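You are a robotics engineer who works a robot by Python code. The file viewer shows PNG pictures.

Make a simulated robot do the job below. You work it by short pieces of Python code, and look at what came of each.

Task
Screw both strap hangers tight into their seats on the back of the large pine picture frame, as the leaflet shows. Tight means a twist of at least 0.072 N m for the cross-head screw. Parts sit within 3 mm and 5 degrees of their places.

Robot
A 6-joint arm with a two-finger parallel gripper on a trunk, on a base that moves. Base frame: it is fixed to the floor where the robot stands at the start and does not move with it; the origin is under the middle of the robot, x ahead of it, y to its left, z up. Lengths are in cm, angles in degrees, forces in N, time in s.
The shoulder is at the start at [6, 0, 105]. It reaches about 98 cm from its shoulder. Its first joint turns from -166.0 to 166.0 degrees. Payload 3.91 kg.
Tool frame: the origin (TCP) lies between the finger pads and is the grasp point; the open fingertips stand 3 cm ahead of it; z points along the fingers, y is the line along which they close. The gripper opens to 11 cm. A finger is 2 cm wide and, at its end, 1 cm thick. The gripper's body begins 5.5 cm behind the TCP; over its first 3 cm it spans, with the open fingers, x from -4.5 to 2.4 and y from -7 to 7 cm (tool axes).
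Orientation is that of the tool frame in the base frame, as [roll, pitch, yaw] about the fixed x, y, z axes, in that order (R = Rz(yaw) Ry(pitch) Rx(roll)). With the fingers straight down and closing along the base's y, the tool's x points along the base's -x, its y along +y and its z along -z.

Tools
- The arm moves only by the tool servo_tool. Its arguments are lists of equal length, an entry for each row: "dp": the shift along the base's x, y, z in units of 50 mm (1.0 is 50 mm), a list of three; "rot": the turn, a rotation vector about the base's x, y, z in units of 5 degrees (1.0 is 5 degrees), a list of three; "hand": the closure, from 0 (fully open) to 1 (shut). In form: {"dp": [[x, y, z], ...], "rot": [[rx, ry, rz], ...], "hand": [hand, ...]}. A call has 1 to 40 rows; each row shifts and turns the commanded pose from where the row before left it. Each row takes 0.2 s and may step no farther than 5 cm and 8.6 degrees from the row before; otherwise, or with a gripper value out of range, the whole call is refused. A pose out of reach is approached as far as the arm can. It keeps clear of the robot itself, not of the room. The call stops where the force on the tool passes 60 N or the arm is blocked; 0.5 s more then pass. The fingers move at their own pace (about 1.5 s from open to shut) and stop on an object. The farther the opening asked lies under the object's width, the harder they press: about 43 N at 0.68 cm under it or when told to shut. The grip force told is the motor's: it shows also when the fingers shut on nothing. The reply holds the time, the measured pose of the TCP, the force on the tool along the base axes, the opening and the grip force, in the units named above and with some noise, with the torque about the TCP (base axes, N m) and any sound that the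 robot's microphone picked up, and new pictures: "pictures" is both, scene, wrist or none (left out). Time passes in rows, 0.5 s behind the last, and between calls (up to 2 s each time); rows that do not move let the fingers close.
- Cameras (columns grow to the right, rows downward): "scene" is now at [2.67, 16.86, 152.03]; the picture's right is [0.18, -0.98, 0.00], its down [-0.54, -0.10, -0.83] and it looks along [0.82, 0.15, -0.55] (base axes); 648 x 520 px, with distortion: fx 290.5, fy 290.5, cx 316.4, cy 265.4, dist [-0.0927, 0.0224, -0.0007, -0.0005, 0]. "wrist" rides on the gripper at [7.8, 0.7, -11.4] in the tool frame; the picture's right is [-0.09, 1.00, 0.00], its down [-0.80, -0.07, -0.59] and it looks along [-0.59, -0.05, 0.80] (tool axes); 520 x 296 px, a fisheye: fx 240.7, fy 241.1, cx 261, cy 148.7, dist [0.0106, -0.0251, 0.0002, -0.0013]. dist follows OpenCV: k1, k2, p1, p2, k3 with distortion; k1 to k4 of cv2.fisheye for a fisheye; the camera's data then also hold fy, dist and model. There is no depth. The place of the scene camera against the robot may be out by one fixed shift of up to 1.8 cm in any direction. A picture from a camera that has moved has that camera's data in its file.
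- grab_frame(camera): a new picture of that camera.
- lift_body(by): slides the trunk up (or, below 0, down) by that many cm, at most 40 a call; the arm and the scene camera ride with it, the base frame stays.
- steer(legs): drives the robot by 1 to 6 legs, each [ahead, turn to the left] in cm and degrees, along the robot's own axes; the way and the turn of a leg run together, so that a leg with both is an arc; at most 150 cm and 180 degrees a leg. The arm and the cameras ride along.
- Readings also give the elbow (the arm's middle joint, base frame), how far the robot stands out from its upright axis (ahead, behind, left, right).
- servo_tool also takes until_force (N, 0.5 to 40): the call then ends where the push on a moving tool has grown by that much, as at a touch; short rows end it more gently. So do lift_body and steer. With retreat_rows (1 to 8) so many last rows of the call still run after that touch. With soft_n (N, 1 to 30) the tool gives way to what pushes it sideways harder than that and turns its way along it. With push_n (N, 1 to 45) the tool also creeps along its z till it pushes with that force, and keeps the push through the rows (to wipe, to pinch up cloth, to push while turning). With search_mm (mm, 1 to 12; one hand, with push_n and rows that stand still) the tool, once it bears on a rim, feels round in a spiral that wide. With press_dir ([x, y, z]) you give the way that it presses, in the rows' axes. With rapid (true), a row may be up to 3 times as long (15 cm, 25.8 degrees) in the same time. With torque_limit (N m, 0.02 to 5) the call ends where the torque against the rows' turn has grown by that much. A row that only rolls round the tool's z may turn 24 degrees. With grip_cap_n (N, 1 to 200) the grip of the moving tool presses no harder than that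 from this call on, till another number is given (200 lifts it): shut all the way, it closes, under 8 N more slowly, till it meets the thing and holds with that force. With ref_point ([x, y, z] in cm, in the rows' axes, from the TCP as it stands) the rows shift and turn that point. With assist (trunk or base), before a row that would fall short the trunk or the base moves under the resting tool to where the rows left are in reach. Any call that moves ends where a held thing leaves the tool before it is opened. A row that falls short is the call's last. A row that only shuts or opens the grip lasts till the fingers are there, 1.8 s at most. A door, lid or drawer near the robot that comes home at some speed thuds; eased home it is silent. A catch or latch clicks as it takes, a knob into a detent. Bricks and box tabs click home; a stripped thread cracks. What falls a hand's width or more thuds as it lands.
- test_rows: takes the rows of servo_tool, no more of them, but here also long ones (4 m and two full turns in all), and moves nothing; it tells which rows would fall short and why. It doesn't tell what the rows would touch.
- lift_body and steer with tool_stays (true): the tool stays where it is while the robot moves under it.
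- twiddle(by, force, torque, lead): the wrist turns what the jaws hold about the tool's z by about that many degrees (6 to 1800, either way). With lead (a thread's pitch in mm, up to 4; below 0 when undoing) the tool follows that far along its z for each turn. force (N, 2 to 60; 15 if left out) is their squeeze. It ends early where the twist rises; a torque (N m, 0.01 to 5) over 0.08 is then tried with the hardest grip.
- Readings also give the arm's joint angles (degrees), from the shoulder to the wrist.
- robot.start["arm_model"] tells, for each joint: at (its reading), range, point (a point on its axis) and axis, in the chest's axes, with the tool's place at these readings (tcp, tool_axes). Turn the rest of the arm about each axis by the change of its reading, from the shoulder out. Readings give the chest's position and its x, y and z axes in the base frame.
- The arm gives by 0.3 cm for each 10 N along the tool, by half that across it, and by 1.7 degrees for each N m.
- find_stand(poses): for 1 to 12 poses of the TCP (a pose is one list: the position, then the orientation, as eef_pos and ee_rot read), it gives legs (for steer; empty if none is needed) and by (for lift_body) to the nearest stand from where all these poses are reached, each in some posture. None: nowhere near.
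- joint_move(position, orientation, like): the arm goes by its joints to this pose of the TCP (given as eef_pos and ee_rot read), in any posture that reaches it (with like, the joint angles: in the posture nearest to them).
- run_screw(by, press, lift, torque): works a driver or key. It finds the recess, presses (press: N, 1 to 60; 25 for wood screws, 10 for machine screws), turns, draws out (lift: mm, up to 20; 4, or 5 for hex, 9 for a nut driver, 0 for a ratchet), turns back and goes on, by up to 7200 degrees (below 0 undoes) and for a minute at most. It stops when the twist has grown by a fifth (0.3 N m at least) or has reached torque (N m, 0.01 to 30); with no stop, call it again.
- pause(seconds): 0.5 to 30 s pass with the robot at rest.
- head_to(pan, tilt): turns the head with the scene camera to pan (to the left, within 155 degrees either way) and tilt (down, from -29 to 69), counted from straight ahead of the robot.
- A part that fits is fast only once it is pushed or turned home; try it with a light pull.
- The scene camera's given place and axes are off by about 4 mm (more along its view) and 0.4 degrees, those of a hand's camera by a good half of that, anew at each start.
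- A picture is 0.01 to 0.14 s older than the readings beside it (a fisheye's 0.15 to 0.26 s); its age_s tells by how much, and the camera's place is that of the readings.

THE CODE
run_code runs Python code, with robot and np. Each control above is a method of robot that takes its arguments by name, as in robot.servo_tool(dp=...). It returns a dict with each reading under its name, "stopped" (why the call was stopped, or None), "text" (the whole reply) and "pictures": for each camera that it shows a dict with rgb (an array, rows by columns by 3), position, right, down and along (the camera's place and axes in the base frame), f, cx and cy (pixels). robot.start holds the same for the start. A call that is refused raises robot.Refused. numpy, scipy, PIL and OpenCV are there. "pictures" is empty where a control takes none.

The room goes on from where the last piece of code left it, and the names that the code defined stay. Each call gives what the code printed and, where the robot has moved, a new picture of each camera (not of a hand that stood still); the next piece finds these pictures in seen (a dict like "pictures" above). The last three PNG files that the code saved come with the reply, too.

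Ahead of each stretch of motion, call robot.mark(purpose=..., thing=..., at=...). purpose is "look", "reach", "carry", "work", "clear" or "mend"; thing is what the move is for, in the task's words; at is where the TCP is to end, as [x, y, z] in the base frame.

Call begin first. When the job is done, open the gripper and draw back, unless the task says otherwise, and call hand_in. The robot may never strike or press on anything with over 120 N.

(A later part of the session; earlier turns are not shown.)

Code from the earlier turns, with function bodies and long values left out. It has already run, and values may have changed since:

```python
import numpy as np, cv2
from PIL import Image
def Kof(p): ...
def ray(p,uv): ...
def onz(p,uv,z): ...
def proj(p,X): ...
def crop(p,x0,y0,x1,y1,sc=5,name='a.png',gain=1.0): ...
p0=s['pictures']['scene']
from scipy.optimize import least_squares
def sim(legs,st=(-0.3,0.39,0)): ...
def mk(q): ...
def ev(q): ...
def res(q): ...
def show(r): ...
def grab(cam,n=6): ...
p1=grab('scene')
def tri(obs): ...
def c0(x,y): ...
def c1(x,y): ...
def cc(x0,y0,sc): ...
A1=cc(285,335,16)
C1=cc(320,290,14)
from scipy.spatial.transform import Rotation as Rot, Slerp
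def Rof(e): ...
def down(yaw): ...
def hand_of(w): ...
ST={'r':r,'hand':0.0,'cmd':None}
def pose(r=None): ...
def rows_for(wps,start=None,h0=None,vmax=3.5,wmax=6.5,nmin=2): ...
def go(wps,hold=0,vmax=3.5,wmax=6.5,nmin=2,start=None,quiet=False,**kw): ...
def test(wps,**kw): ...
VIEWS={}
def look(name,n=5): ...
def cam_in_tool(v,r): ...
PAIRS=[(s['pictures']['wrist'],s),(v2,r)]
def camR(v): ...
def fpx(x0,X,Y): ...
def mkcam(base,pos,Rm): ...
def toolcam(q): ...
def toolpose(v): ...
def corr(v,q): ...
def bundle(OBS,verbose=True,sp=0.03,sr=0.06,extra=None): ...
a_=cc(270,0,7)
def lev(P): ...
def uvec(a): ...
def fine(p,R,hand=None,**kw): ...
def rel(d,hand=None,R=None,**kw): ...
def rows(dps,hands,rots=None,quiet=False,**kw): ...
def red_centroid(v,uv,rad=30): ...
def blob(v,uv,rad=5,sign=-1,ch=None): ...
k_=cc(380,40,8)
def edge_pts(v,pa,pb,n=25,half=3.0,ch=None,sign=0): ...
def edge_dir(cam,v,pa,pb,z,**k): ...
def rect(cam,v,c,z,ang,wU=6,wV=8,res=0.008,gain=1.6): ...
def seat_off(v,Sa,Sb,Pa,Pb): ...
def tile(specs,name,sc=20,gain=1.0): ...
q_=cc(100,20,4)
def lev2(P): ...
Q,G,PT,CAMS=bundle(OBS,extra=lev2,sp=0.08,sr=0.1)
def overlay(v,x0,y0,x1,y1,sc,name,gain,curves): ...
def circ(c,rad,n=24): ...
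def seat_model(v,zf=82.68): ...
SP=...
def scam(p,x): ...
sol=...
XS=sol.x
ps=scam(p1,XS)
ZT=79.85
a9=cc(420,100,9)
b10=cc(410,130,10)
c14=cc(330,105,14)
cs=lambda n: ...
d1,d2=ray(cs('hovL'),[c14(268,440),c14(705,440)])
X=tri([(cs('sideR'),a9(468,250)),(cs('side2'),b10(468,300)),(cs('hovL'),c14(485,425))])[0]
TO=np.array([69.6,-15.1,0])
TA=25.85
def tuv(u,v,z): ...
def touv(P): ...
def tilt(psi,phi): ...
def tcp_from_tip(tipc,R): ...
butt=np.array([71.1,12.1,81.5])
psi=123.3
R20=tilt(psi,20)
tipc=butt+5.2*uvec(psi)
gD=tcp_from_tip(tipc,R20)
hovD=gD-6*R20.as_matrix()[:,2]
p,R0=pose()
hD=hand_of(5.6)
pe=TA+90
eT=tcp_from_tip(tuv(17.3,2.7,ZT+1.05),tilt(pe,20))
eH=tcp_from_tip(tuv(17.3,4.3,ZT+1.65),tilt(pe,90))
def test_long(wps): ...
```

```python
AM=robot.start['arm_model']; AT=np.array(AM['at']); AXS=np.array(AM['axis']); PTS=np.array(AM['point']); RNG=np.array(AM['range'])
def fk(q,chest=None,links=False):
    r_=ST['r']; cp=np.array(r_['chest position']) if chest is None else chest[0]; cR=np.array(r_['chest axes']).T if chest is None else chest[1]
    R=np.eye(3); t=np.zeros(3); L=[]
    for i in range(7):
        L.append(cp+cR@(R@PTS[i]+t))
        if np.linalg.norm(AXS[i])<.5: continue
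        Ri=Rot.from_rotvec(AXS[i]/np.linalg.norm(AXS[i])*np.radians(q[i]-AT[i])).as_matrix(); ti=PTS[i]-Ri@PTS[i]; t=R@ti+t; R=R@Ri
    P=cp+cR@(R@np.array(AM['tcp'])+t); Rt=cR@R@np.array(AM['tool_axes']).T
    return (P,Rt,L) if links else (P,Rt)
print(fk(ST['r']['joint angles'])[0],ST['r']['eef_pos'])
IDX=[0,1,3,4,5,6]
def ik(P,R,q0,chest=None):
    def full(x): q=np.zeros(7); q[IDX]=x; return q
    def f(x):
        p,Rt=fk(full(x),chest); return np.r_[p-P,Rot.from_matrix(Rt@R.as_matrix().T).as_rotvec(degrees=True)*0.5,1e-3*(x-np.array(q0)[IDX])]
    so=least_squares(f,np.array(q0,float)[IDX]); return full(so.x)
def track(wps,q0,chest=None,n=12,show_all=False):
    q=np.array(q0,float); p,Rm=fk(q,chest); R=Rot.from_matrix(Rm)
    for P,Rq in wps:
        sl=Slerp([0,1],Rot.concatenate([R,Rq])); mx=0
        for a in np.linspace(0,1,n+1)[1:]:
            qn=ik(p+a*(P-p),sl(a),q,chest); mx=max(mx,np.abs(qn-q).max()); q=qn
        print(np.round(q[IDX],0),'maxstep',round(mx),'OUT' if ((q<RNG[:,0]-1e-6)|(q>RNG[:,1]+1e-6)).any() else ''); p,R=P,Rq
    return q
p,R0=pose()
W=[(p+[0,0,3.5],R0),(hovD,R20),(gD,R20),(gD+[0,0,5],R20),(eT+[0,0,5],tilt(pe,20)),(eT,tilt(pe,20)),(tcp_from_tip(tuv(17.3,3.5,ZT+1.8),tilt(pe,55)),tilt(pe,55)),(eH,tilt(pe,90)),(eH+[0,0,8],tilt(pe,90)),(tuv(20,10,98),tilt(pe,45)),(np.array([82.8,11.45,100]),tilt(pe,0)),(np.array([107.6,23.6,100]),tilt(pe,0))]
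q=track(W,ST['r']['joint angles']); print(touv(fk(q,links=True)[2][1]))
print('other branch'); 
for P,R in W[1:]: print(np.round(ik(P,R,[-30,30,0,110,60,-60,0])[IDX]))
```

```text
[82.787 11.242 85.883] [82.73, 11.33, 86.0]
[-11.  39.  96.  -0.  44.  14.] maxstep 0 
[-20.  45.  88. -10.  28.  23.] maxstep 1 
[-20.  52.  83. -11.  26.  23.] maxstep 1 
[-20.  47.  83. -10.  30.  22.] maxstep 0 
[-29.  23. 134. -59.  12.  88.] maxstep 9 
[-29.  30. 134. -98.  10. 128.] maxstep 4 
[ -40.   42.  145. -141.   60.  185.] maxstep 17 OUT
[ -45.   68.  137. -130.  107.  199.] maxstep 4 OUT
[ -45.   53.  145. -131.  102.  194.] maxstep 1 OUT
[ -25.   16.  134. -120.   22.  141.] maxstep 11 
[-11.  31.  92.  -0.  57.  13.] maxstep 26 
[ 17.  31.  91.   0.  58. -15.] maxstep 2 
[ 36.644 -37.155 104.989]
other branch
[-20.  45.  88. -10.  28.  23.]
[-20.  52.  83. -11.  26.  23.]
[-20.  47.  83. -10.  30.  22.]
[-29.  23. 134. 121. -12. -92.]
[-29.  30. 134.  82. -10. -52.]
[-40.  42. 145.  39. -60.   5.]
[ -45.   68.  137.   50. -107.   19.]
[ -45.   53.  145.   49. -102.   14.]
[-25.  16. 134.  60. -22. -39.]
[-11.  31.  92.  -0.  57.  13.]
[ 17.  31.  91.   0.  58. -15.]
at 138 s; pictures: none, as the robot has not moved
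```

```python
def eul(R): return R.as_euler('xyz',degrees=True).tolist()
PH=25
RD=tilt(psi,PH); tipc=butt+5.2*uvec(psi); tipc[2]=ZT+1.05; gD=tcp_from_tip(tipc,RD); hovD=gD-6*RD.as_matrix()[:,2]
RE=tilt(pe,PH); eT=tcp_from_tip(tuv(17.3,2.7,ZT+1.05),RE); RH=tilt(pe,90); e55=tcp_from_tip(tuv(17.3,3.5,ZT+1.8),tilt(pe,55))
print(robot.find_stand(poses=[list(eT)+eul(RE),list(e55)+eul(tilt(pe,55)),list(eH)+eul(tilt(pe,89.5)),list(eH+[0,0,8])+eul(tilt(pe,89.5))])['text'])
qa=track([(p+[0,0,3.5],R0),(hovD,RD),(gD,RD),(gD+[0,0,6],RD)],ST['r']['joint angles'])
qb=ik(eT+[0,0,5],RE,[-29,23,0,134,60,-14,-40]); print(qb)
qc=track([(eT,RE),(e55,tilt(pe,55)),(eH,RH),(eH+[0,0,4],RH),(eH+np.array([0,0,10])+6*uvec(pe),tilt(pe,75))],qb)
def jpath(qa,qb,n): 
    out=[]
    for a in np.linspace(0,1,n+1)[1:]:
        P,Rm=fk(qa+a*(qb-qa)); out.append((P,Rot.from_matrix(Rm)))
    return out
JP=jpath(qa,qb,14)
test_long([(p+[0,0,3.5],R0),(hovD,RD),(gD,RD),(gD+[0,0,6],RD)]+JP+[(eT,RE),(e55,tilt(pe,55)),(eH,RH),(eH+[0,0,4],RH)])
for P,R in JP: print(touv(P),np.round(R.as_matrix()[:,2],2))
```

```text
legs: []
by: 0.0
[-11.  39.  96.  -0.  44.  14.] maxstep 0 
[-21.  43.  93. -19.  21.  31.] maxstep 3 
[-20.  51.  88. -20.  18.  32.] maxstep 1 
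[-20.  45.  88. -15.  24.  27.] maxstep 0 
[-30.787  22.693   0.    136.435  87.805 -13.28  -57.366]
[-31.  31. 136.  58. -16. -27.] maxstep 3 
[-40.  42. 145.  39. -60.   5.] maxstep 7 
[ -45.   68.  137.   50. -107.   19.] maxstep 4 
[ -45.   61.  141.   49. -105.   16.] maxstep 1 
[-36.  39. 142.  38. -75.   0.] maxstep 3 
every row is in reach
[11.292 25.674 89.453] [-0.28  0.31 -0.91]
[10.107 23.72  89.41 ] [-0.32  0.28 -0.91]
[ 9.168 21.862 89.452] [-0.36  0.25 -0.9 ]
[ 8.496 20.092 89.541] [-0.39  0.24 -0.89]
[ 8.108 18.392 89.644] [-0.41  0.24 -0.88]
[ 8.013 16.742 89.732] [-0.42  0.24 -0.87]
[ 8.217 15.111 89.782] [-0.43  0.25 -0.87]
[ 8.719 13.467 89.778] [-0.43  0.27 -0.86]
[ 9.514 11.776 89.71 ] [-0.41  0.29 -0.86]
[10.59  10.002 89.578] [-0.39  0.31 -0.87]
[11.931  8.11  89.387] [-0.35  0.34 -0.87]
[13.515  6.069 89.15 ] [-0.31  0.36 -0.88]
[15.315  3.85  88.886] [-0.25  0.37 -0.89]
[17.3    1.432 88.619] [-0.18  0.38 -0.91]
at 138 s; pictures: scene, wrist
```

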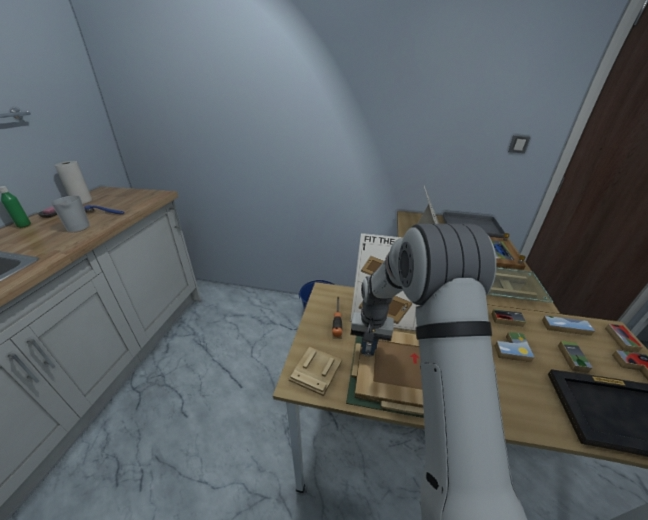

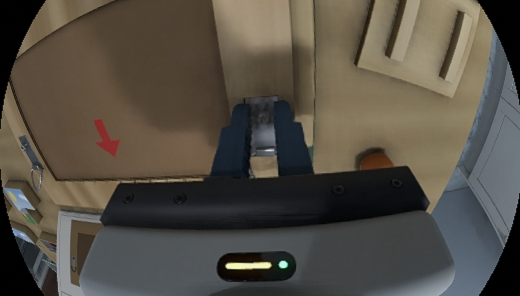

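```python
p,R0=pose()
robot.mark(purpose="reach",thing="screwdriver",at=gD.tolist())
r=go([(p+[0,0,2.2],R0,hand_of(2.0)),(p+[-1.5,-0.3,4.0],R0,hand_of(4.0)),(hovD,RD,hD)],vmax=2.5,wmax=5,hold=3)
w=look('hovD',10); PAIRS.append((w,r)); print(toolpose(w)[0])
crop(w,190,20,340,185,7,'a.png',1.4)
```

```text
clock: 140.3
eef_pos: [70.39, 13.02, 88.89]
ee_rot: [179.9, 24.7, -56.5]
ft_force: [0.3, -0.2, -0.1]
mean force: [-0.41, -0.17, 0.31]
ft_torque: [-0.02, 0.01, 0.0]
grip_width: 5.6
grip_force: 0.0
joint angles: [-20.7, 42.8, 0.0, 93.7, -18.1, 20.4, 30.8]
elbow: [96.48, -12.69, 131.51]
joints allow a turn about the tool's z of: [140.0, -200.0]
trunk travel left (down, up): [-47.5, 13.5]
robot x, y, heading: [121.45, -38.38, 118.1]
stands out: [71.5, 26.0, 27.0, 26.3]
chest position: [121.6, -37.86, 104.97]
chest axes: [[-0.4688, 0.8833, -0.0002], [-0.8833, -0.4688, 0.0], [-0.0001, 0.0002, 1.0]]
head pan, tilt: [10.2, 33.5]
[70.438 13.107 89.028]
at 140 s; pictures: scene, wrist, a.png
```

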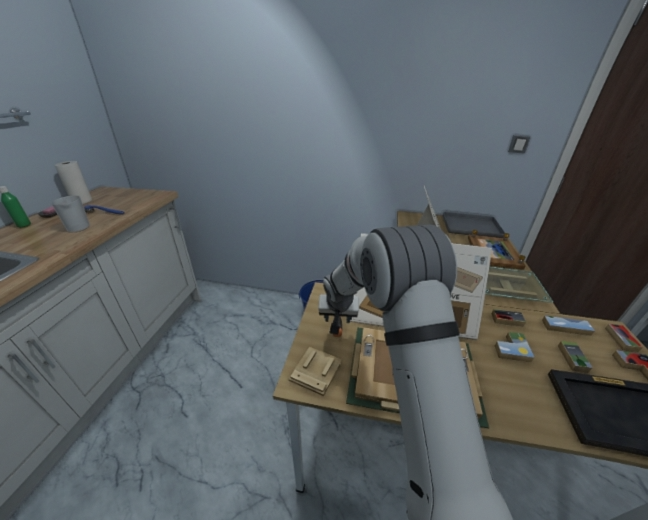

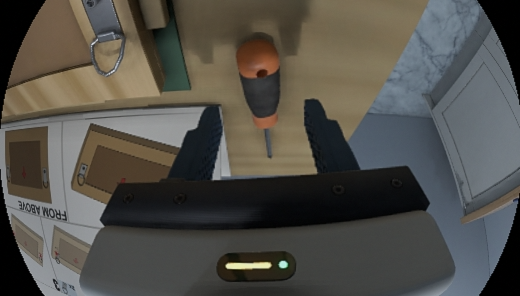

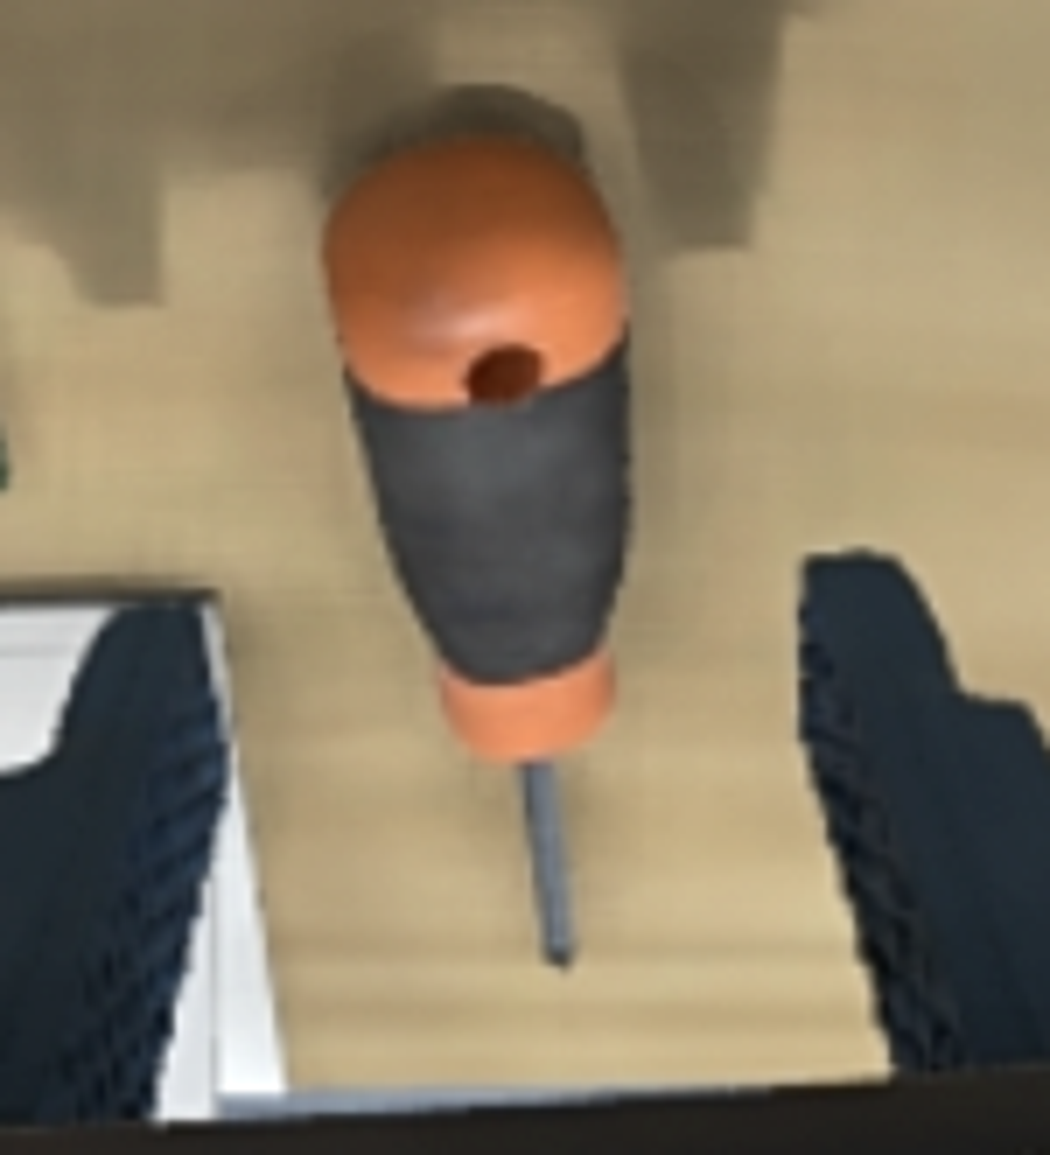

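```python
d7=cc(190,20,7); cD=corr(VIEWS['hovD'],Q)
print('cap',tri([(cs('sideR'),a9(468,250)),(cs('side2'),b10(468,300)),(cs('hovL'),c14(485,425)),(cD,d7(474,262))]))
print('hole',tri([(cs('sideR'),a9(536,320)),(cs('side2'),b10(538,388)),(cs('hovL'),c14(583,556)),(cD,d7(504,373))]))
# axis as the meeting of the planes seen from two cameras
def plane(c,uvs):
    d=ray(c,uvs); n=np.linalg.svd(d)[2][-1]; return n,n@c['position']
n1,e1=plane(cD,[d7(474,255),d7(490,400),d7(503,520),d7(527,690),d7(538,765),d7(560,950)])
n2,e2=plane(cs('sideR'),[a9(470,245),a9(420,440),a9(354,650),a9(320,712),a9(240,915)])
n3,e3=plane(cs('hovR'),[k_(993,660),k_(942,815),k_(882,975),k_(850,1022),k_(815,1095)])
for n,e in ((n2,e2),(n3,e3)):
    a=np.cross(n1,n); a/=np.linalg.norm(a); a*=np.sign(a[1]); P0=np.linalg.solve(np.array([n1,n,a]),[e1,e,a@np.array([70.4,13.2,81.5])])
    print('dir',np.degrees(np.arctan2(a[1],a[0])),'pitch',np.degrees(np.arcsin(a[2])),P0)
E=onz(cD,[d7(474,262),d7(527,690),d7(538,765),d7(562,968)],81.5); print(E,np.degrees(np.arctan2(*(E[3]-E[0])[1::-1])),np.linalg.norm(E[3]-E[0]))
print('tip',tri([(cD,d7(562,968)),(ps,C1(254,92)),(scam(p0,np.r_[Rot.from_euler('z',-118.1,degrees=True).apply(XS[:3]),Rot.from_euler('z',-118.1,degrees=True).apply(XS[3:])]),c0(365,818))]))
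for a,b in (((324,262),(624,262)),((365,470),(631,470)),((440,690),(613,680)),((531,850),(562,850))):
    dd=ray(cD,[d7(*a),d7(*b)]); X=onz(cD,d7((a[0]+b[0])/2,(a[1]+b[1])/2),81.5); print(np.arccos(dd[0]@dd[1])*np.linalg.norm(X-cD['position']),(X-E[0])@uvec(psi))
```

```text
cap (array([70.477, 13.163, 81.602]), [0.16, 0.05, 0.07, 0.06])
hole (array([70.192, 13.18 , 83.232]), [0.14, 0.07, 0.01, 0.07])
dir 123.856225251515 pitch -2.7391127282525387 [70.468 13.249 81.553]
dir 123.83149778390727 pitch -3.1836195828307225 [70.466 13.249 81.582]
[[70.414 13.31  81.5  ]
 [65.885 20.057 81.5  ]
 [64.732 21.719 81.5  ]
 [60.729 27.676 81.5  ]] 123.98619527288056 17.325149541130813
tip (array([60.225, 27.943, 81.168]), [0.29, 0.48, 0.73])
3.2920781414277176 0.0
3.3202295268630957 3.396928954121845
2.5446127830043923 8.000381918234714
0.5300857157471641 12.789611565603254
at 140 s; pictures: none, as the robot has not moved
```

```python
psi=123.87; CAP0=np.array([70.46,13.24,81.56]); RD=tilt(psi,PH)
tipc=CAP0+3.4*uvec(psi); tipc[2]=ZT+1.08; gD=tcp_from_tip(tipc,RD); print(gD,ST['cmd'][0])
r=go([(gD,RD,hand_of(4.8))],vmax=2.0,hold=3)
w=look('grD',10); PAIRS.append((w,r)); pt,Rt=toolpose(w); print(pt)
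ax=np.array([[0,0,0.]]); zt=np.linspace(-12,4,9)
pl=[pt+Rt@np.array([0,0,3.])+t*uvec(psi) for t in np.linspace(-4,14,10)]; pl=np.array(pl); pl[:,2]=81.4
overlay(w,190,20,340,185,7,'a.png',1.4,[(proj(corr(w,Q),pl),(0,255,0))])
```

```text
[69.272 15.01  83.649] [70.333 13.267 89.057]
clock: 142.0
eef_pos: [69.47, 14.81, 83.53]
ee_rot: [179.9, 25.0, -56.0]
ft_force: [-0.3, -0.2, 0.2]
mean force: [0.16, -0.29, -0.22]
ft_torque: [-0.01, 0.01, -0.02]
grip_width: 4.78
grip_force: 0.1
joint angles: [-20.0, 50.0, 0.0, 89.4, -19.9, 17.1, 31.7]
elbow: [94.33, -10.7, 127.85]
joints allow a turn about the tool's z of: [140.0, -200.0]
trunk travel left (down, up): [-47.5, 13.5]
robot x, y, heading: [121.45, -38.38, 118.1]
stands out: [73.5, 26.0, 27.0, 26.3]
chest position: [121.59, -37.85, 104.97]
chest axes: [[-0.4688, 0.8833, -0.0003], [-0.8833, -0.4688, -0.0001], [-0.0002, 0.0002, 1.0]]
head pan, tilt: [10.2, 33.5]
[69.487 14.937 83.508]
at 142 s; pictures: scene, wrist, a.png
```

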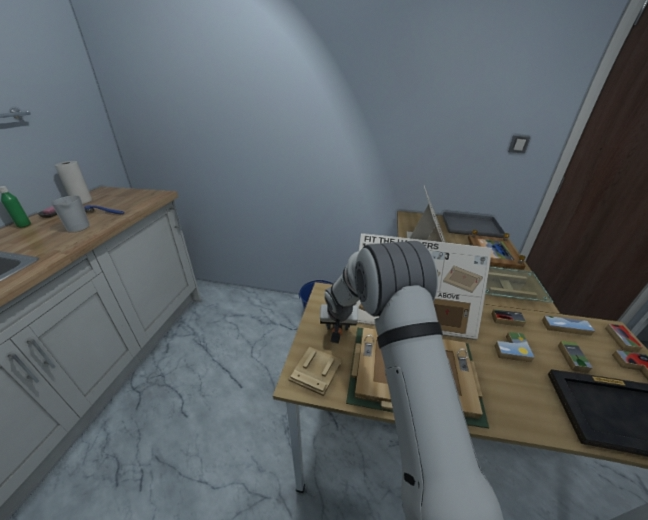

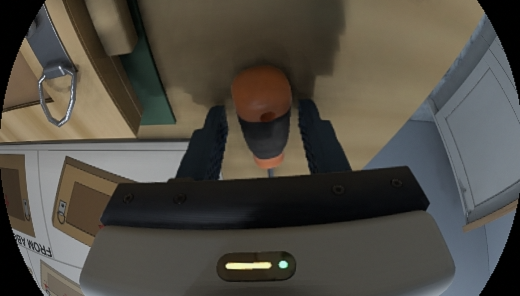

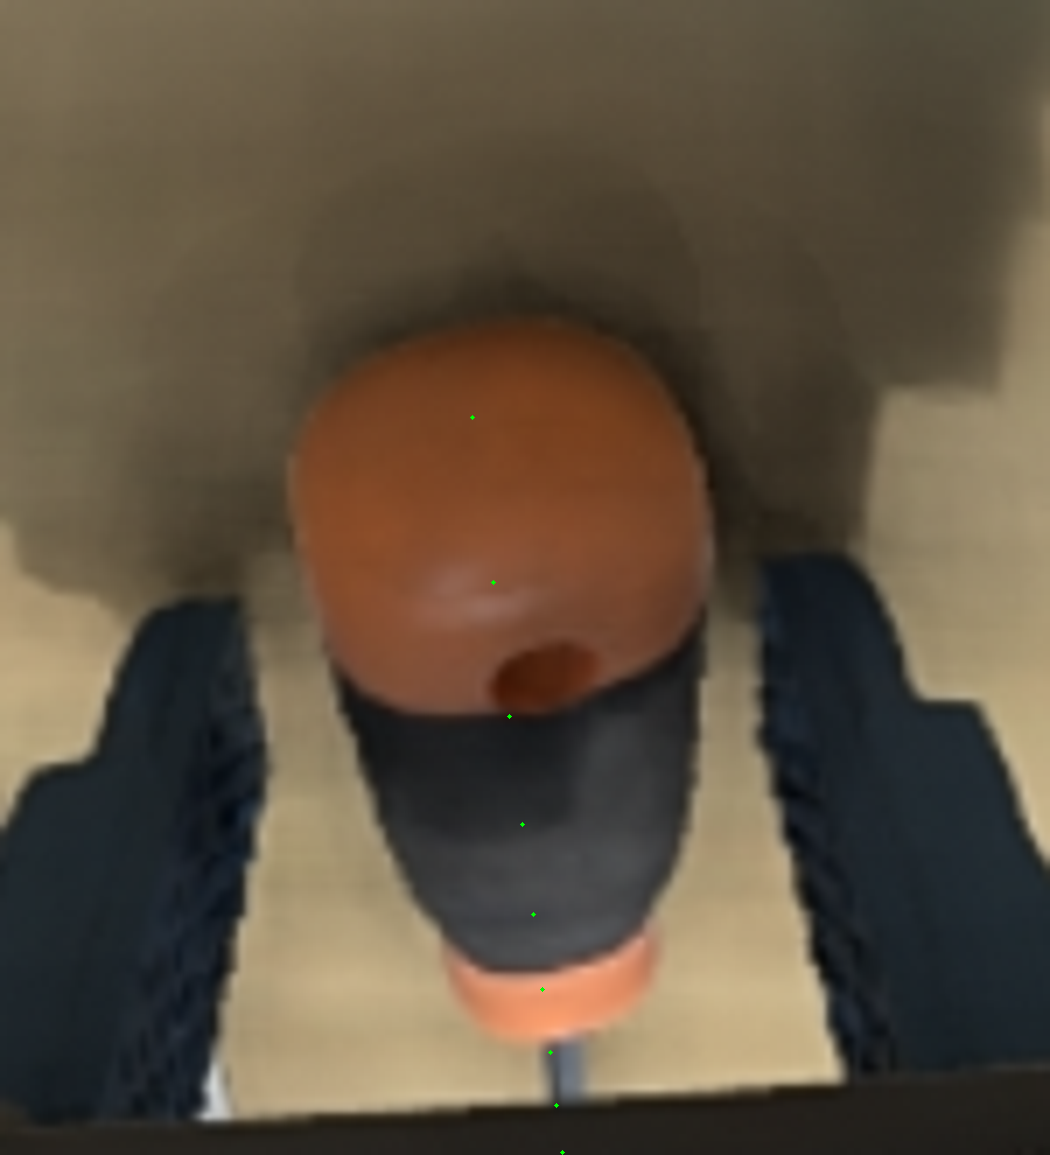

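```python
r=rows([0.04*RD.as_matrix()[:,1],[0,0,0],[0,0,0]],[hand_of(4.8),1,1],grip_cap_n=35)
w=look('heldD',10); PAIRS.append((w,r)); pt,Rt=toolpose(w); print(pt)
pl=[pt+Rt@np.array([0,0,3.])-t*np.r_[Rt[:2,0]/np.linalg.norm(Rt[:2,0]),0] for t in np.linspace(-4,14,10)]; pl=np.array(pl); pl[:,2]=81.4
overlay(w,190,20,340,185,7,'a.png',1.4,[(proj(corr(w,Q),pl),(0,255,0))])
```

```text
clock: 143.3
eef_pos: [69.23, 14.73, 83.67]
ee_rot: [179.9, 25.0, -56.0]
ft_force: [0.5, 0.0, 0.7]
mean force: [0.38, -0.49, 0.89]
ft_torque: [0.03, -0.01, -0.02]
grip_width: 3.27
grip_force: 32.8
joint angles: [-20.1, 50.1, 0.0, 89.3, -20.0, 17.2, 31.9]
elbow: [94.33, -10.7, 127.85]
joints allow a turn about the tool's z of: [140.0, -200.0]
trunk travel left (down, up): [-47.5, 13.5]
robot x, y, heading: [121.45, -38.38, 118.1]
stands out: [73.5, 26.0, 27.1, 26.3]
chest position: [121.6, -37.86, 104.97]
chest axes: [[-0.4688, 0.8833, -0.0001], [-0.8833, -0.4688, 0.0], [-0.0001, 0.0001, 1.0]]
head pan, tilt: [10.2, 33.5]
[69.332 14.865 83.521]
at 143 s; pictures: scene, wrist, a.png
```

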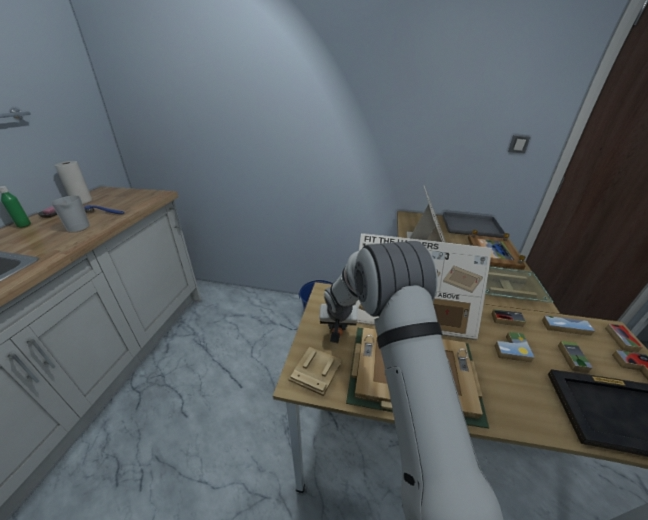

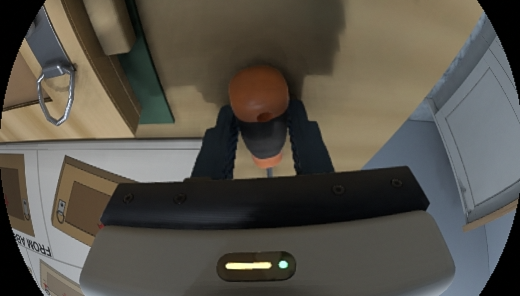

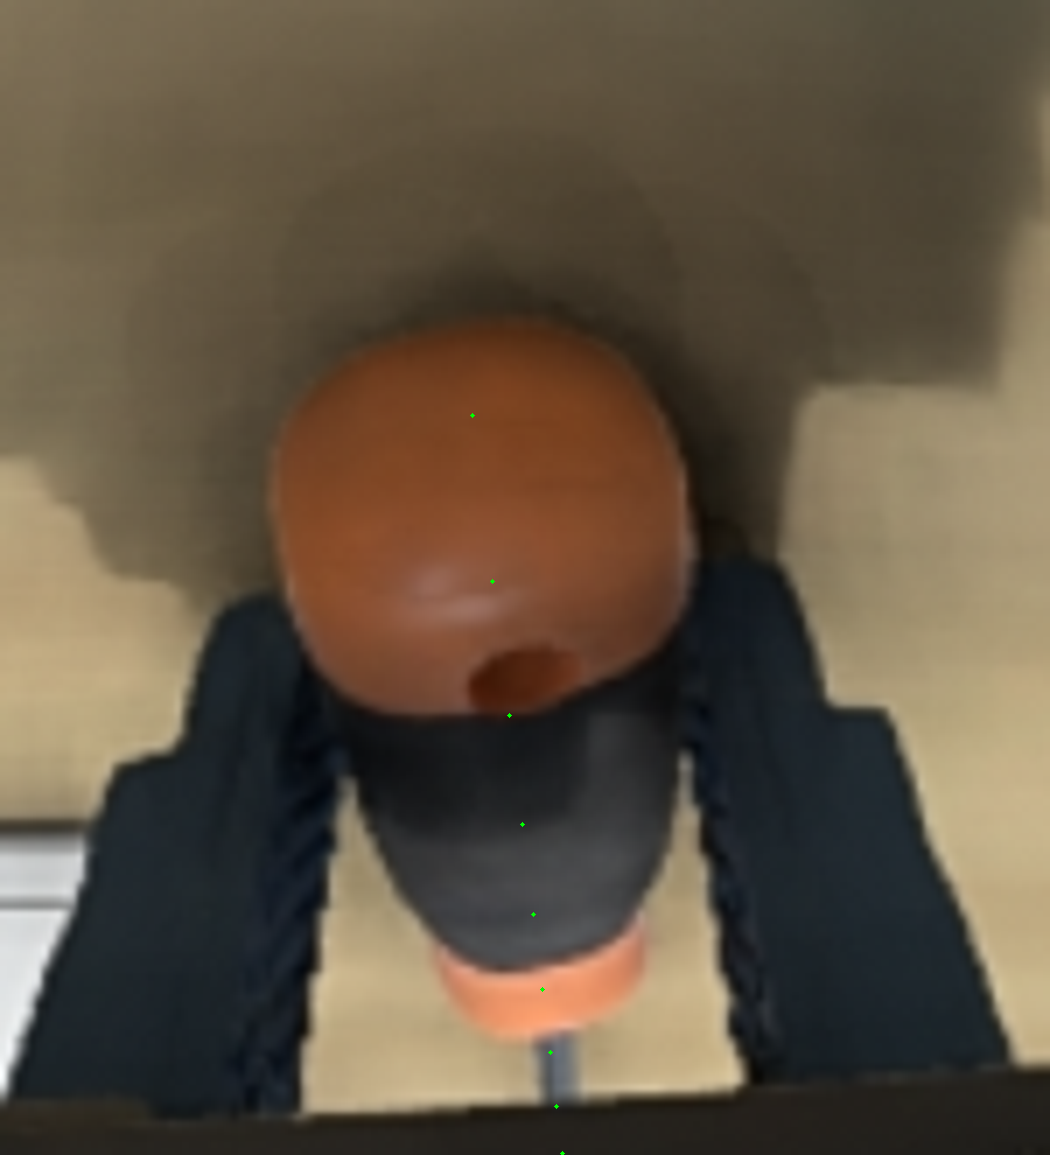

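```python
def go_poses(PL,hands=None,hold=0,dry=False,quiet=False,**kw):
    p,R=ST['cmd'] or pose(); dps=[];rots=[]
    for P,Rq in PL:
        dps.append(P-p); rots.append((Rq*R.inv()).as_rotvec(degrees=True)); p,R=P,Rq
    hands=[ST['hand']]*len(PL) if hands is None else list(hands)
    dps+=[np.zeros(3)]*hold; rots+=[np.zeros(3)]*hold; hands+=[hands[-1]]*hold
    if dry:
        print(len(dps),'max step',np.linalg.norm(dps,axis=1).max(),np.linalg.norm(rots,axis=1).max(),robot.test_rows(dp=(np.array(dps)/5).tolist(),rot=(np.array(rots)/5).tolist(),hand=hands)['text']); return
    return rows(dps,hands,rots,quiet=quiet,**kw)
def lin(A,B,fr):
    sl=Slerp([0,1],Rot.concatenate([A[1],B[1]])); return [(A[0]+a*(B[0]-A[0]),sl(a)) for a in fr]
def jblend(qa,qb,A,B,fr):
    """joint-space path, bent so that it starts at pose A and ends at pose B exactly"""
    Pa,Ra=fk(qa); Pb,Rb=fk(qb); out=[]
    ea=(A[1]*Rot.from_matrix(Ra).inv()).as_rotvec(); eb=(B[1]*Rot.from_matrix(Rb).inv()).as_rotvec()
    for a in fr:
        P,Rm=fk(qa+a*(qb-qa)); out.append((P+(1-a)*(A[0]-Pa)+a*(B[0]-Pb),Rot.from_rotvec((1-a)*ea+a*eb)*Rot.from_matrix(Rm)))
    return out
HOME=(ST['cmd'][0].copy(),ST['cmd'][1]); QHOME=np.array(ST['r']['joint angles'])
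tip_t=RD.inv().apply(CAP0+17.6*uvec(psi)+[0,0,-0.88]-np.array([69.3,14.85,83.55])); print('tip in tool',tip_t)
UE=17.6; eT=tcp_from_tip(tuv(UE,2.3,ZT+1.05),RE)
A=(HOME[0]+[0,0,4.5],RD); B=(eT+[0,0,3.5],RE)
qa=ik(*A,QHOME); qb=ik(*B,[-31,25,0,136,75,-14,-45]); print(qa,qb)
PL=lin(HOME,A,[0.15,0.5,1.0])+jblend(qa,qb,A,B,np.linspace(0,1,14)[1:])+lin(B,(eT+[0,0,0.6],RE),[0.5,0.85,1.0])
for P,R in PL: print(np.round(touv(P),1),'tip',np.round(touv(P+R.apply(tip_t)),1),'cam',np.round(touv(P+R.apply([9.8,0.7,-11.4])),1))
go_poses(PL,dry=True)
```

```text
tip in tool [-12.941  -0.066   9.201]
[-19.984  45.852   0.     88.971 -16.207  21.614  27.923] [-30.737  24.714   0.    137.356  75.604 -13.687 -44.868]
[12.8 27.2 84.3] tip [10.7 42.7 81.5] cam [14.  13.6 90.5]
[12.8 27.2 85.9] tip [10.7 42.7 83. ] cam [14.  13.6 92.1]
[12.8 27.2 88.1] tip [10.7 42.7 85.3] cam [14.  13.6 94.3]
[11.5 25.  87.9] tip [ 8.9 40.4 84.9] cam [13.3 11.5 94.3]
[10.4 22.9 87.8] tip [ 7.5 38.2 84.7] cam [12.8  9.5 94.2]
[ 9.6 20.9 87.8] tip [ 6.4 36.2 84.7] cam [12.3  7.6 94.2]
[ 9.1 19.  87.8] tip [ 5.8 34.2 84.9] cam [12.   5.6 94.1]
[ 8.9 17.1 87.8] tip [ 5.6 32.4 85. ] cam [11.8  3.7 94. ]
[ 8.9 15.3 87.8] tip [ 5.8 30.6 85.2] cam [11.8  1.8 93.9]
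[ 9.3 13.4 87.8] tip [ 6.4 28.9 85.3] cam [11.9 -0.1 93.8]
[10.  11.6 87.8] tip [ 7.4 27.1 85.3] cam [12.3 -2.1 93.6]
[11.   9.7 87.7] tip [ 8.8 25.3 85.3] cam [12.8 -4.  93.5]
[12.2  7.7 87.6] tip [10.6 23.3 85.2] cam [13.6 -6.1 93.4]
[13.8  5.6 87.4] tip [12.7 21.3 84.9] cam [14.5 -8.2 93.3]
[15.6  3.4 87.3] tip [15.  19.1 84.6] cam [ 15.6 -10.4  93.3]
[17.6  1.  87.1] tip [17.7 16.6 84.2] cam [ 16.9 -12.7  93.3]
[17.6  1.  85.7] tip [17.7 16.6 82.8] cam [ 16.9 -12.7  91.9]
[17.6  1.  84.7] tip [17.7 16.6 81.8] cam [ 16.9 -12.7  90.8]
[17.6  1.  84.2] tip [17.7 16.6 81.3] cam [ 16.9 -12.7  90.4]
19 max step 3.139499398912088 3.685990960694215 every row is in reach
at 143 s; pictures: scene, wrist
```

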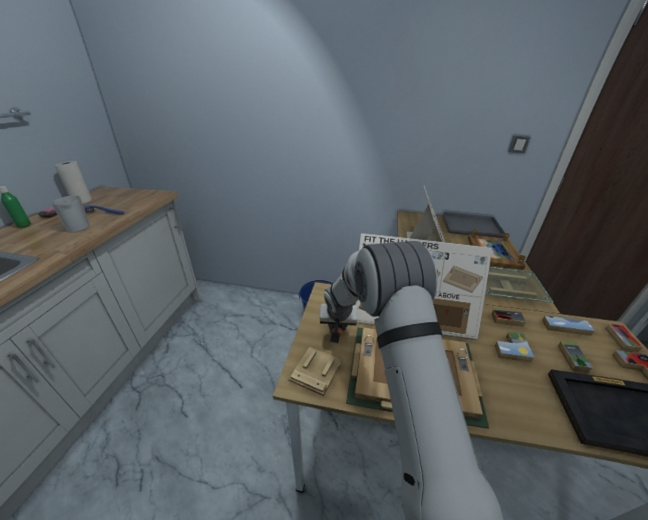

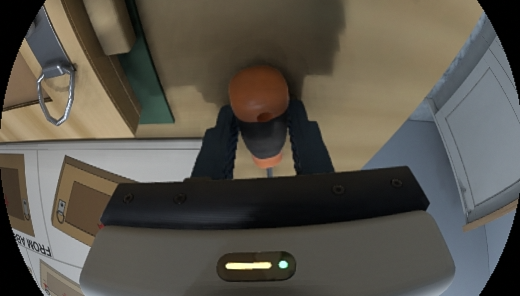

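```python
robot.mark(purpose="carry",thing="screwdriver",at=eT.tolist())
r=go_poses(PL[:-2],hold=3)
w=look('hovE',8); PAIRS.append((w,r)); pt,Rt=toolpose(w); print(touv(pt))
crop(w,130,20,400,185,5,'a.png',1.4)
sc=grab('scene',4); crop(sc,290,335,390,425,10,'b.png',1.3)
```

```text
clock: 147.4
eef_pos: [84.81, -6.41, 85.55]
ee_rot: [-179.8, 24.8, -64.0]
ft_force: [1.2, -0.3, -0.6]
mean force: [0.12, 0.16, -0.79]
ft_torque: [-0.02, -0.04, -0.02]
grip_width: 3.27
grip_force: 33.1
joint angles: [-30.9, 27.6, 0.0, 136.8, 68.4, -14.4, -37.4]
elbow: [100.04, -21.1, 138.48]
joints allow a turn about the tool's z of: [210.0, -140.0]
trunk travel left (down, up): [-47.5, 13.5]
robot x, y, heading: [121.45, -38.39, 118.1]
stands out: [47.3, 26.0, 26.3, 26.3]
chest position: [121.59, -37.86, 104.97]
chest axes: [[-0.4689, 0.8833, -0.0002], [-0.8833, -0.4689, -0.0001], [-0.0002, 0.0002, 1.0]]
head pan, tilt: [10.2, 33.5]
[17.539  1.162 85.537]
at 147 s; pictures: scene, wrist, a.png, b.png
```

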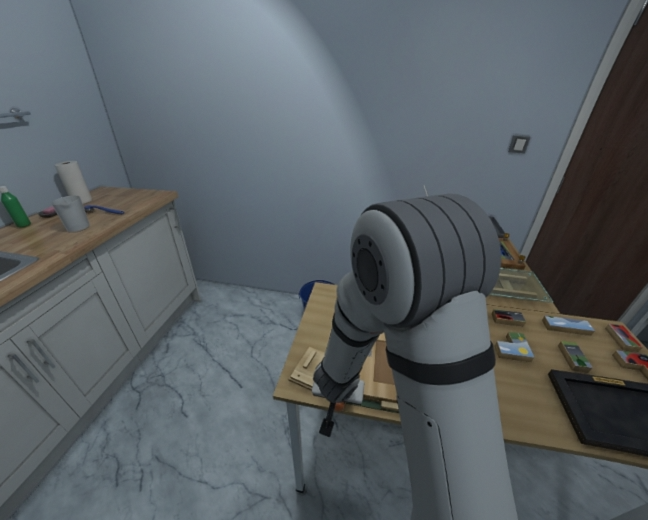

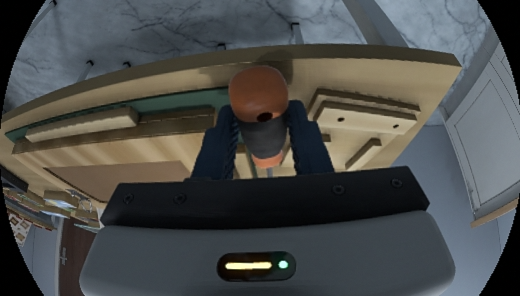

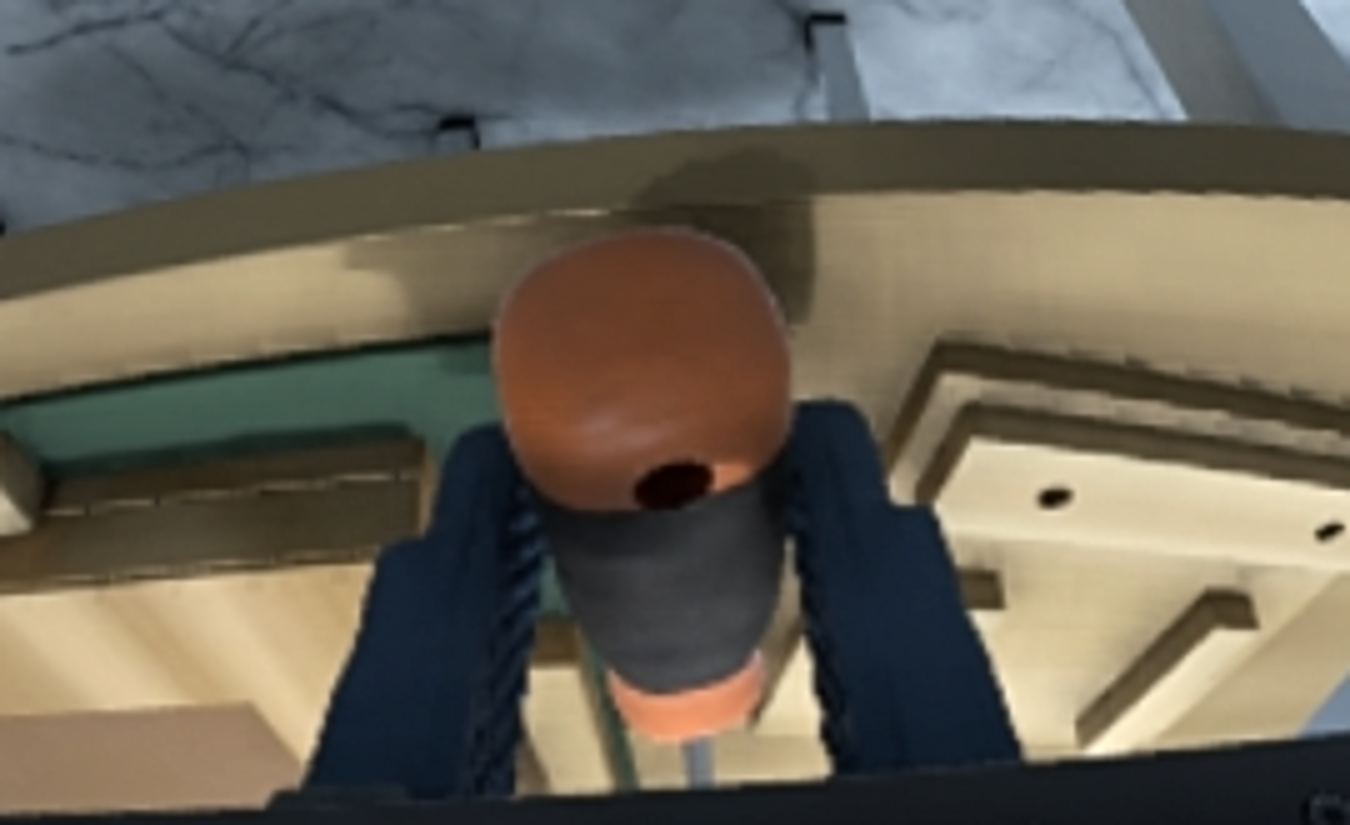

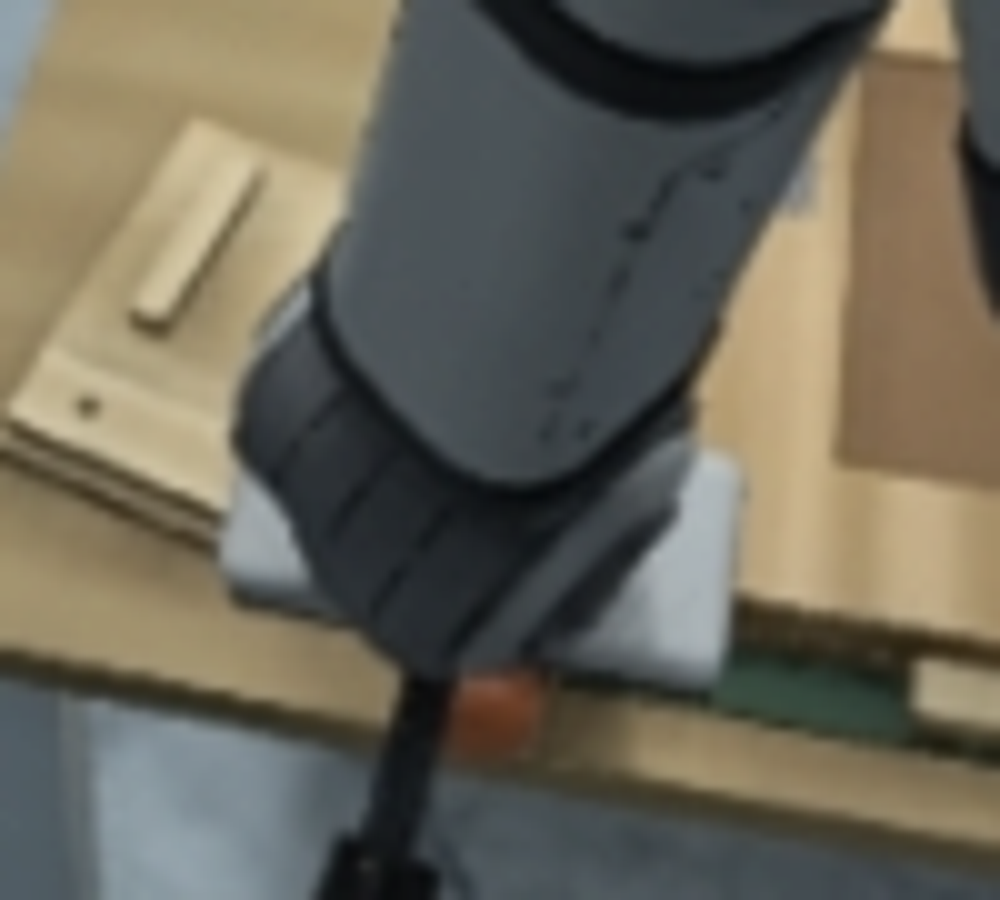

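```python
e5=cc(130,20,5); cE=corr(VIEWS['hovE'],Q)
print('edge',[np.round(touv(x),2) for x in onz(cE,[e5(100,280),e5(550,213),e5(900,192),e5(1300,197)],ZT)])
print('board',touv(onz(cE,e5(938,343),ZT)),touv(onz(cE,e5(940,372),80.63)),'frame',touv(onz(cE,e5(420,440),80.17)),'mat',touv(onz(cE,e5(635,785),80.17)))
r=rows([[0,0,-0.5],[0,0,-0.5],[0,0,-0.4],[0,0,-0.25]]+[[0,0,-0.1]]*8,[1]*12,until_force=2.5)
w=look('downE',8); PAIRS.append((w,r)); pt,Rt=toolpose(w); print(touv(pt))
crop(w,130,20,400,185,5,'a.png',1.4)
```

```text
edge [array([25.71,  0.2 , 79.85]), array([18.82,  0.16, 79.85]), array([14.01,  0.18, 79.85]), array([ 7.83,  0.17, 79.85])]
board [13.154  3.336 79.85 ] [13.279  3.142 80.63 ] frame [21.631  4.463 80.17 ] mat [19.475 19.844 80.17 ]
clock: 149.9
eef_pos: [84.98, -6.45, 83.68]
ee_rot: [-179.8, 24.9, -64.0]
ft_force: [0.6, -0.2, 1.1]
ft_torque: [0.02, -0.03, 0.0]
grip_width: 3.27
grip_force: 33.1
joint angles: [-30.8, 30.6, 0.0, 136.9, 57.7, -15.9, -26.3]
elbow: [98.78, -20.22, 137.43]
joints allow a turn about the tool's z of: [200.0, -150.0]
trunk travel left (down, up): [-47.5, 13.5]
robot x, y, heading: [121.45, -38.38, 118.1]
stands out: [47.2, 26.0, 26.3, 26.3]
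chest position: [121.6, -37.87, 104.98]
chest axes: [[-0.4689, 0.8833, -0.0001], [-0.8833, -0.4689, 0.0], [-0.0001, 0.0, 1.0]]
head pan, tilt: [10.2, 33.5]
stopped in row 10: the force on the tool changed by as much as was asked; the commanded pose now lies on the row's line, as far along as the tool got
[17.599  1.107 83.522]
at 150 s; pictures: scene, wrist, a.png
```

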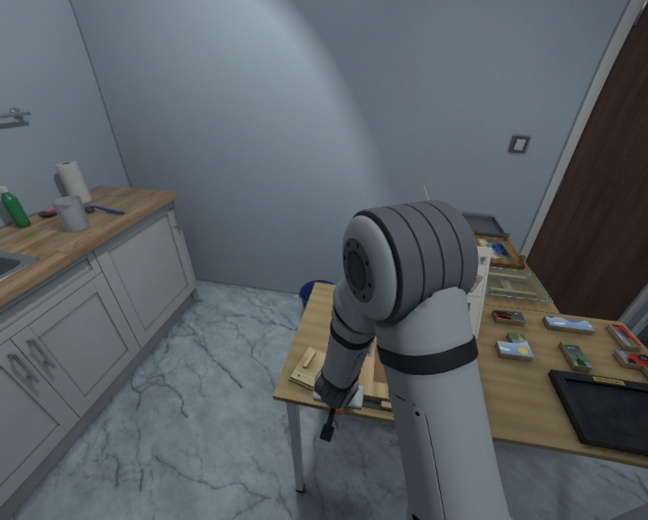

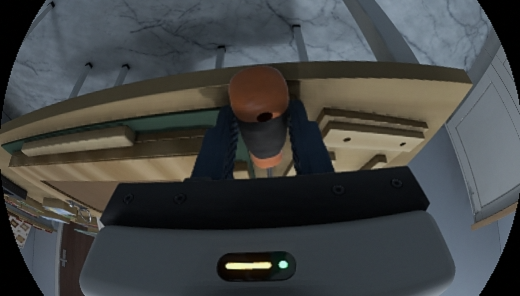

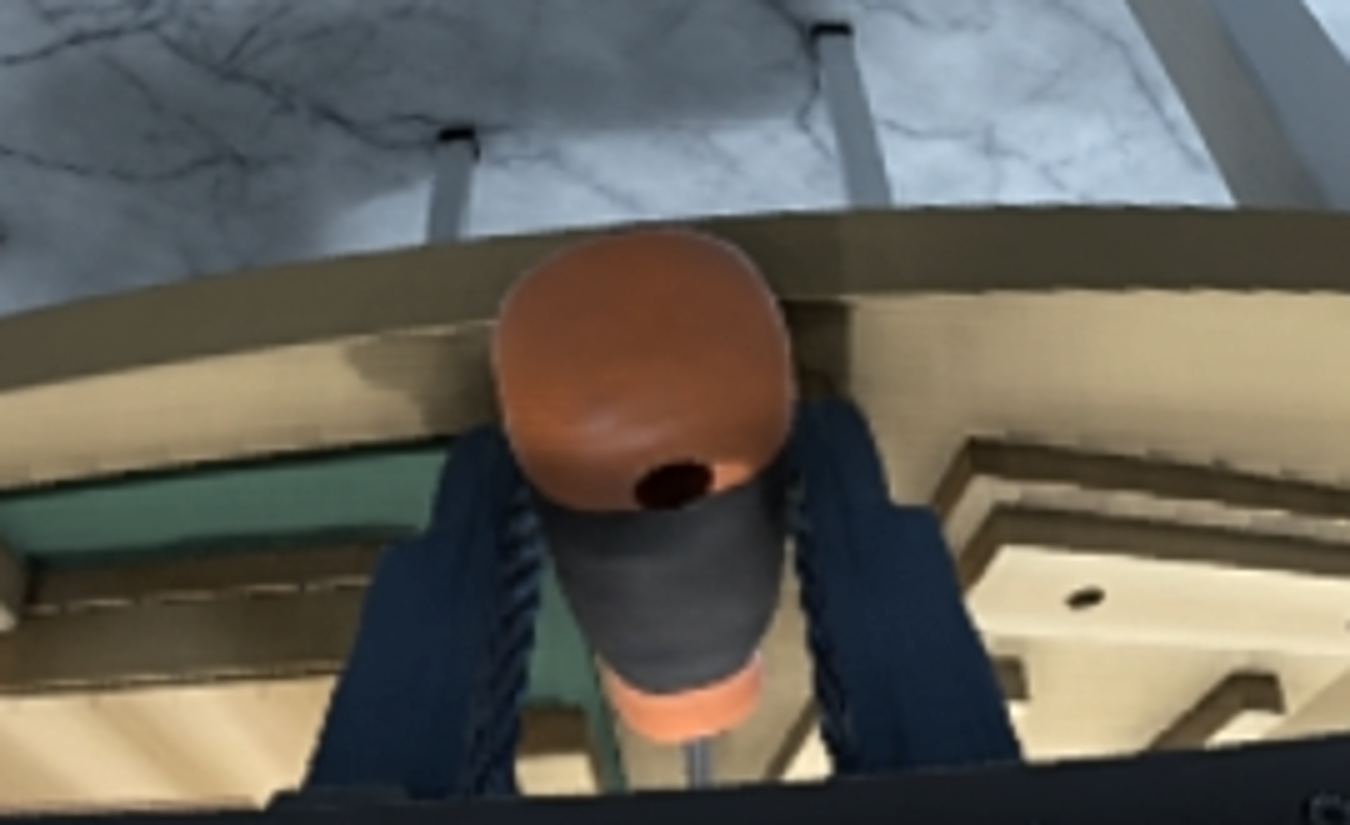

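```python
ST['cmd']=(np.r_[eT[:2],83.58],RE); EDGE=(ST['cmd'][0].copy(),RE); QEDGE=np.array(ST['r']['joint angles'])
robot.mark(purpose="reach",thing="screwdriver, from behind",at=tuv(UE,1.3,81.5).tolist())
r=rows([[0,0,0]],[hand_of(4.1)],quiet=True); show(r)
w=look('openE',10); PAIRS.append((w,r)); pt,Rt=toolpose(w); print(touv(pt))
crop(w,190,40,340,185,8,'a.png',1.6)
d=np.abs(w['f32']-VIEWS['downE']['f32']).mean(2); Image.fromarray(np.clip(d[40:185,190:340]*6,0,255).astype(np.uint8)).resize((900,870),Image.BICUBIC).save('b.png')
# table height from its corner
print(tri([(cs('way1'),a_(1192,42)),(cs('hovS1'),q_(1200,42)),(cs('hovE'),(462.5,66.5)),(cs('grS2'),(332.5,12))]))
```

```text
{'stopped': None, 'clock': 150.4, 'eef_pos': [84.97, -6.44, 83.65], 'ee_rot': [-179.8, 24.9, -64.0], 'ft_force': [0.2, 0.2, 0.3], 'ft_torque': [0.0, 0.0, 0.02], 'grip_width': 4.06, 'grip_force': 0.0, 'joint angles': [-30.9, 30.6, 0.0, 136.9, 57.6, -16.0, -26.2], 'robot x, y, heading': [121.45, -38.38, 118.1]}
[17.59   1.112 83.493]
(array([ 69.476, -15.121,  79.828]), [0.24, 0.08, 0.12, 0.24])
at 150 s; pictures: scene, wrist, a.png, b.png
```

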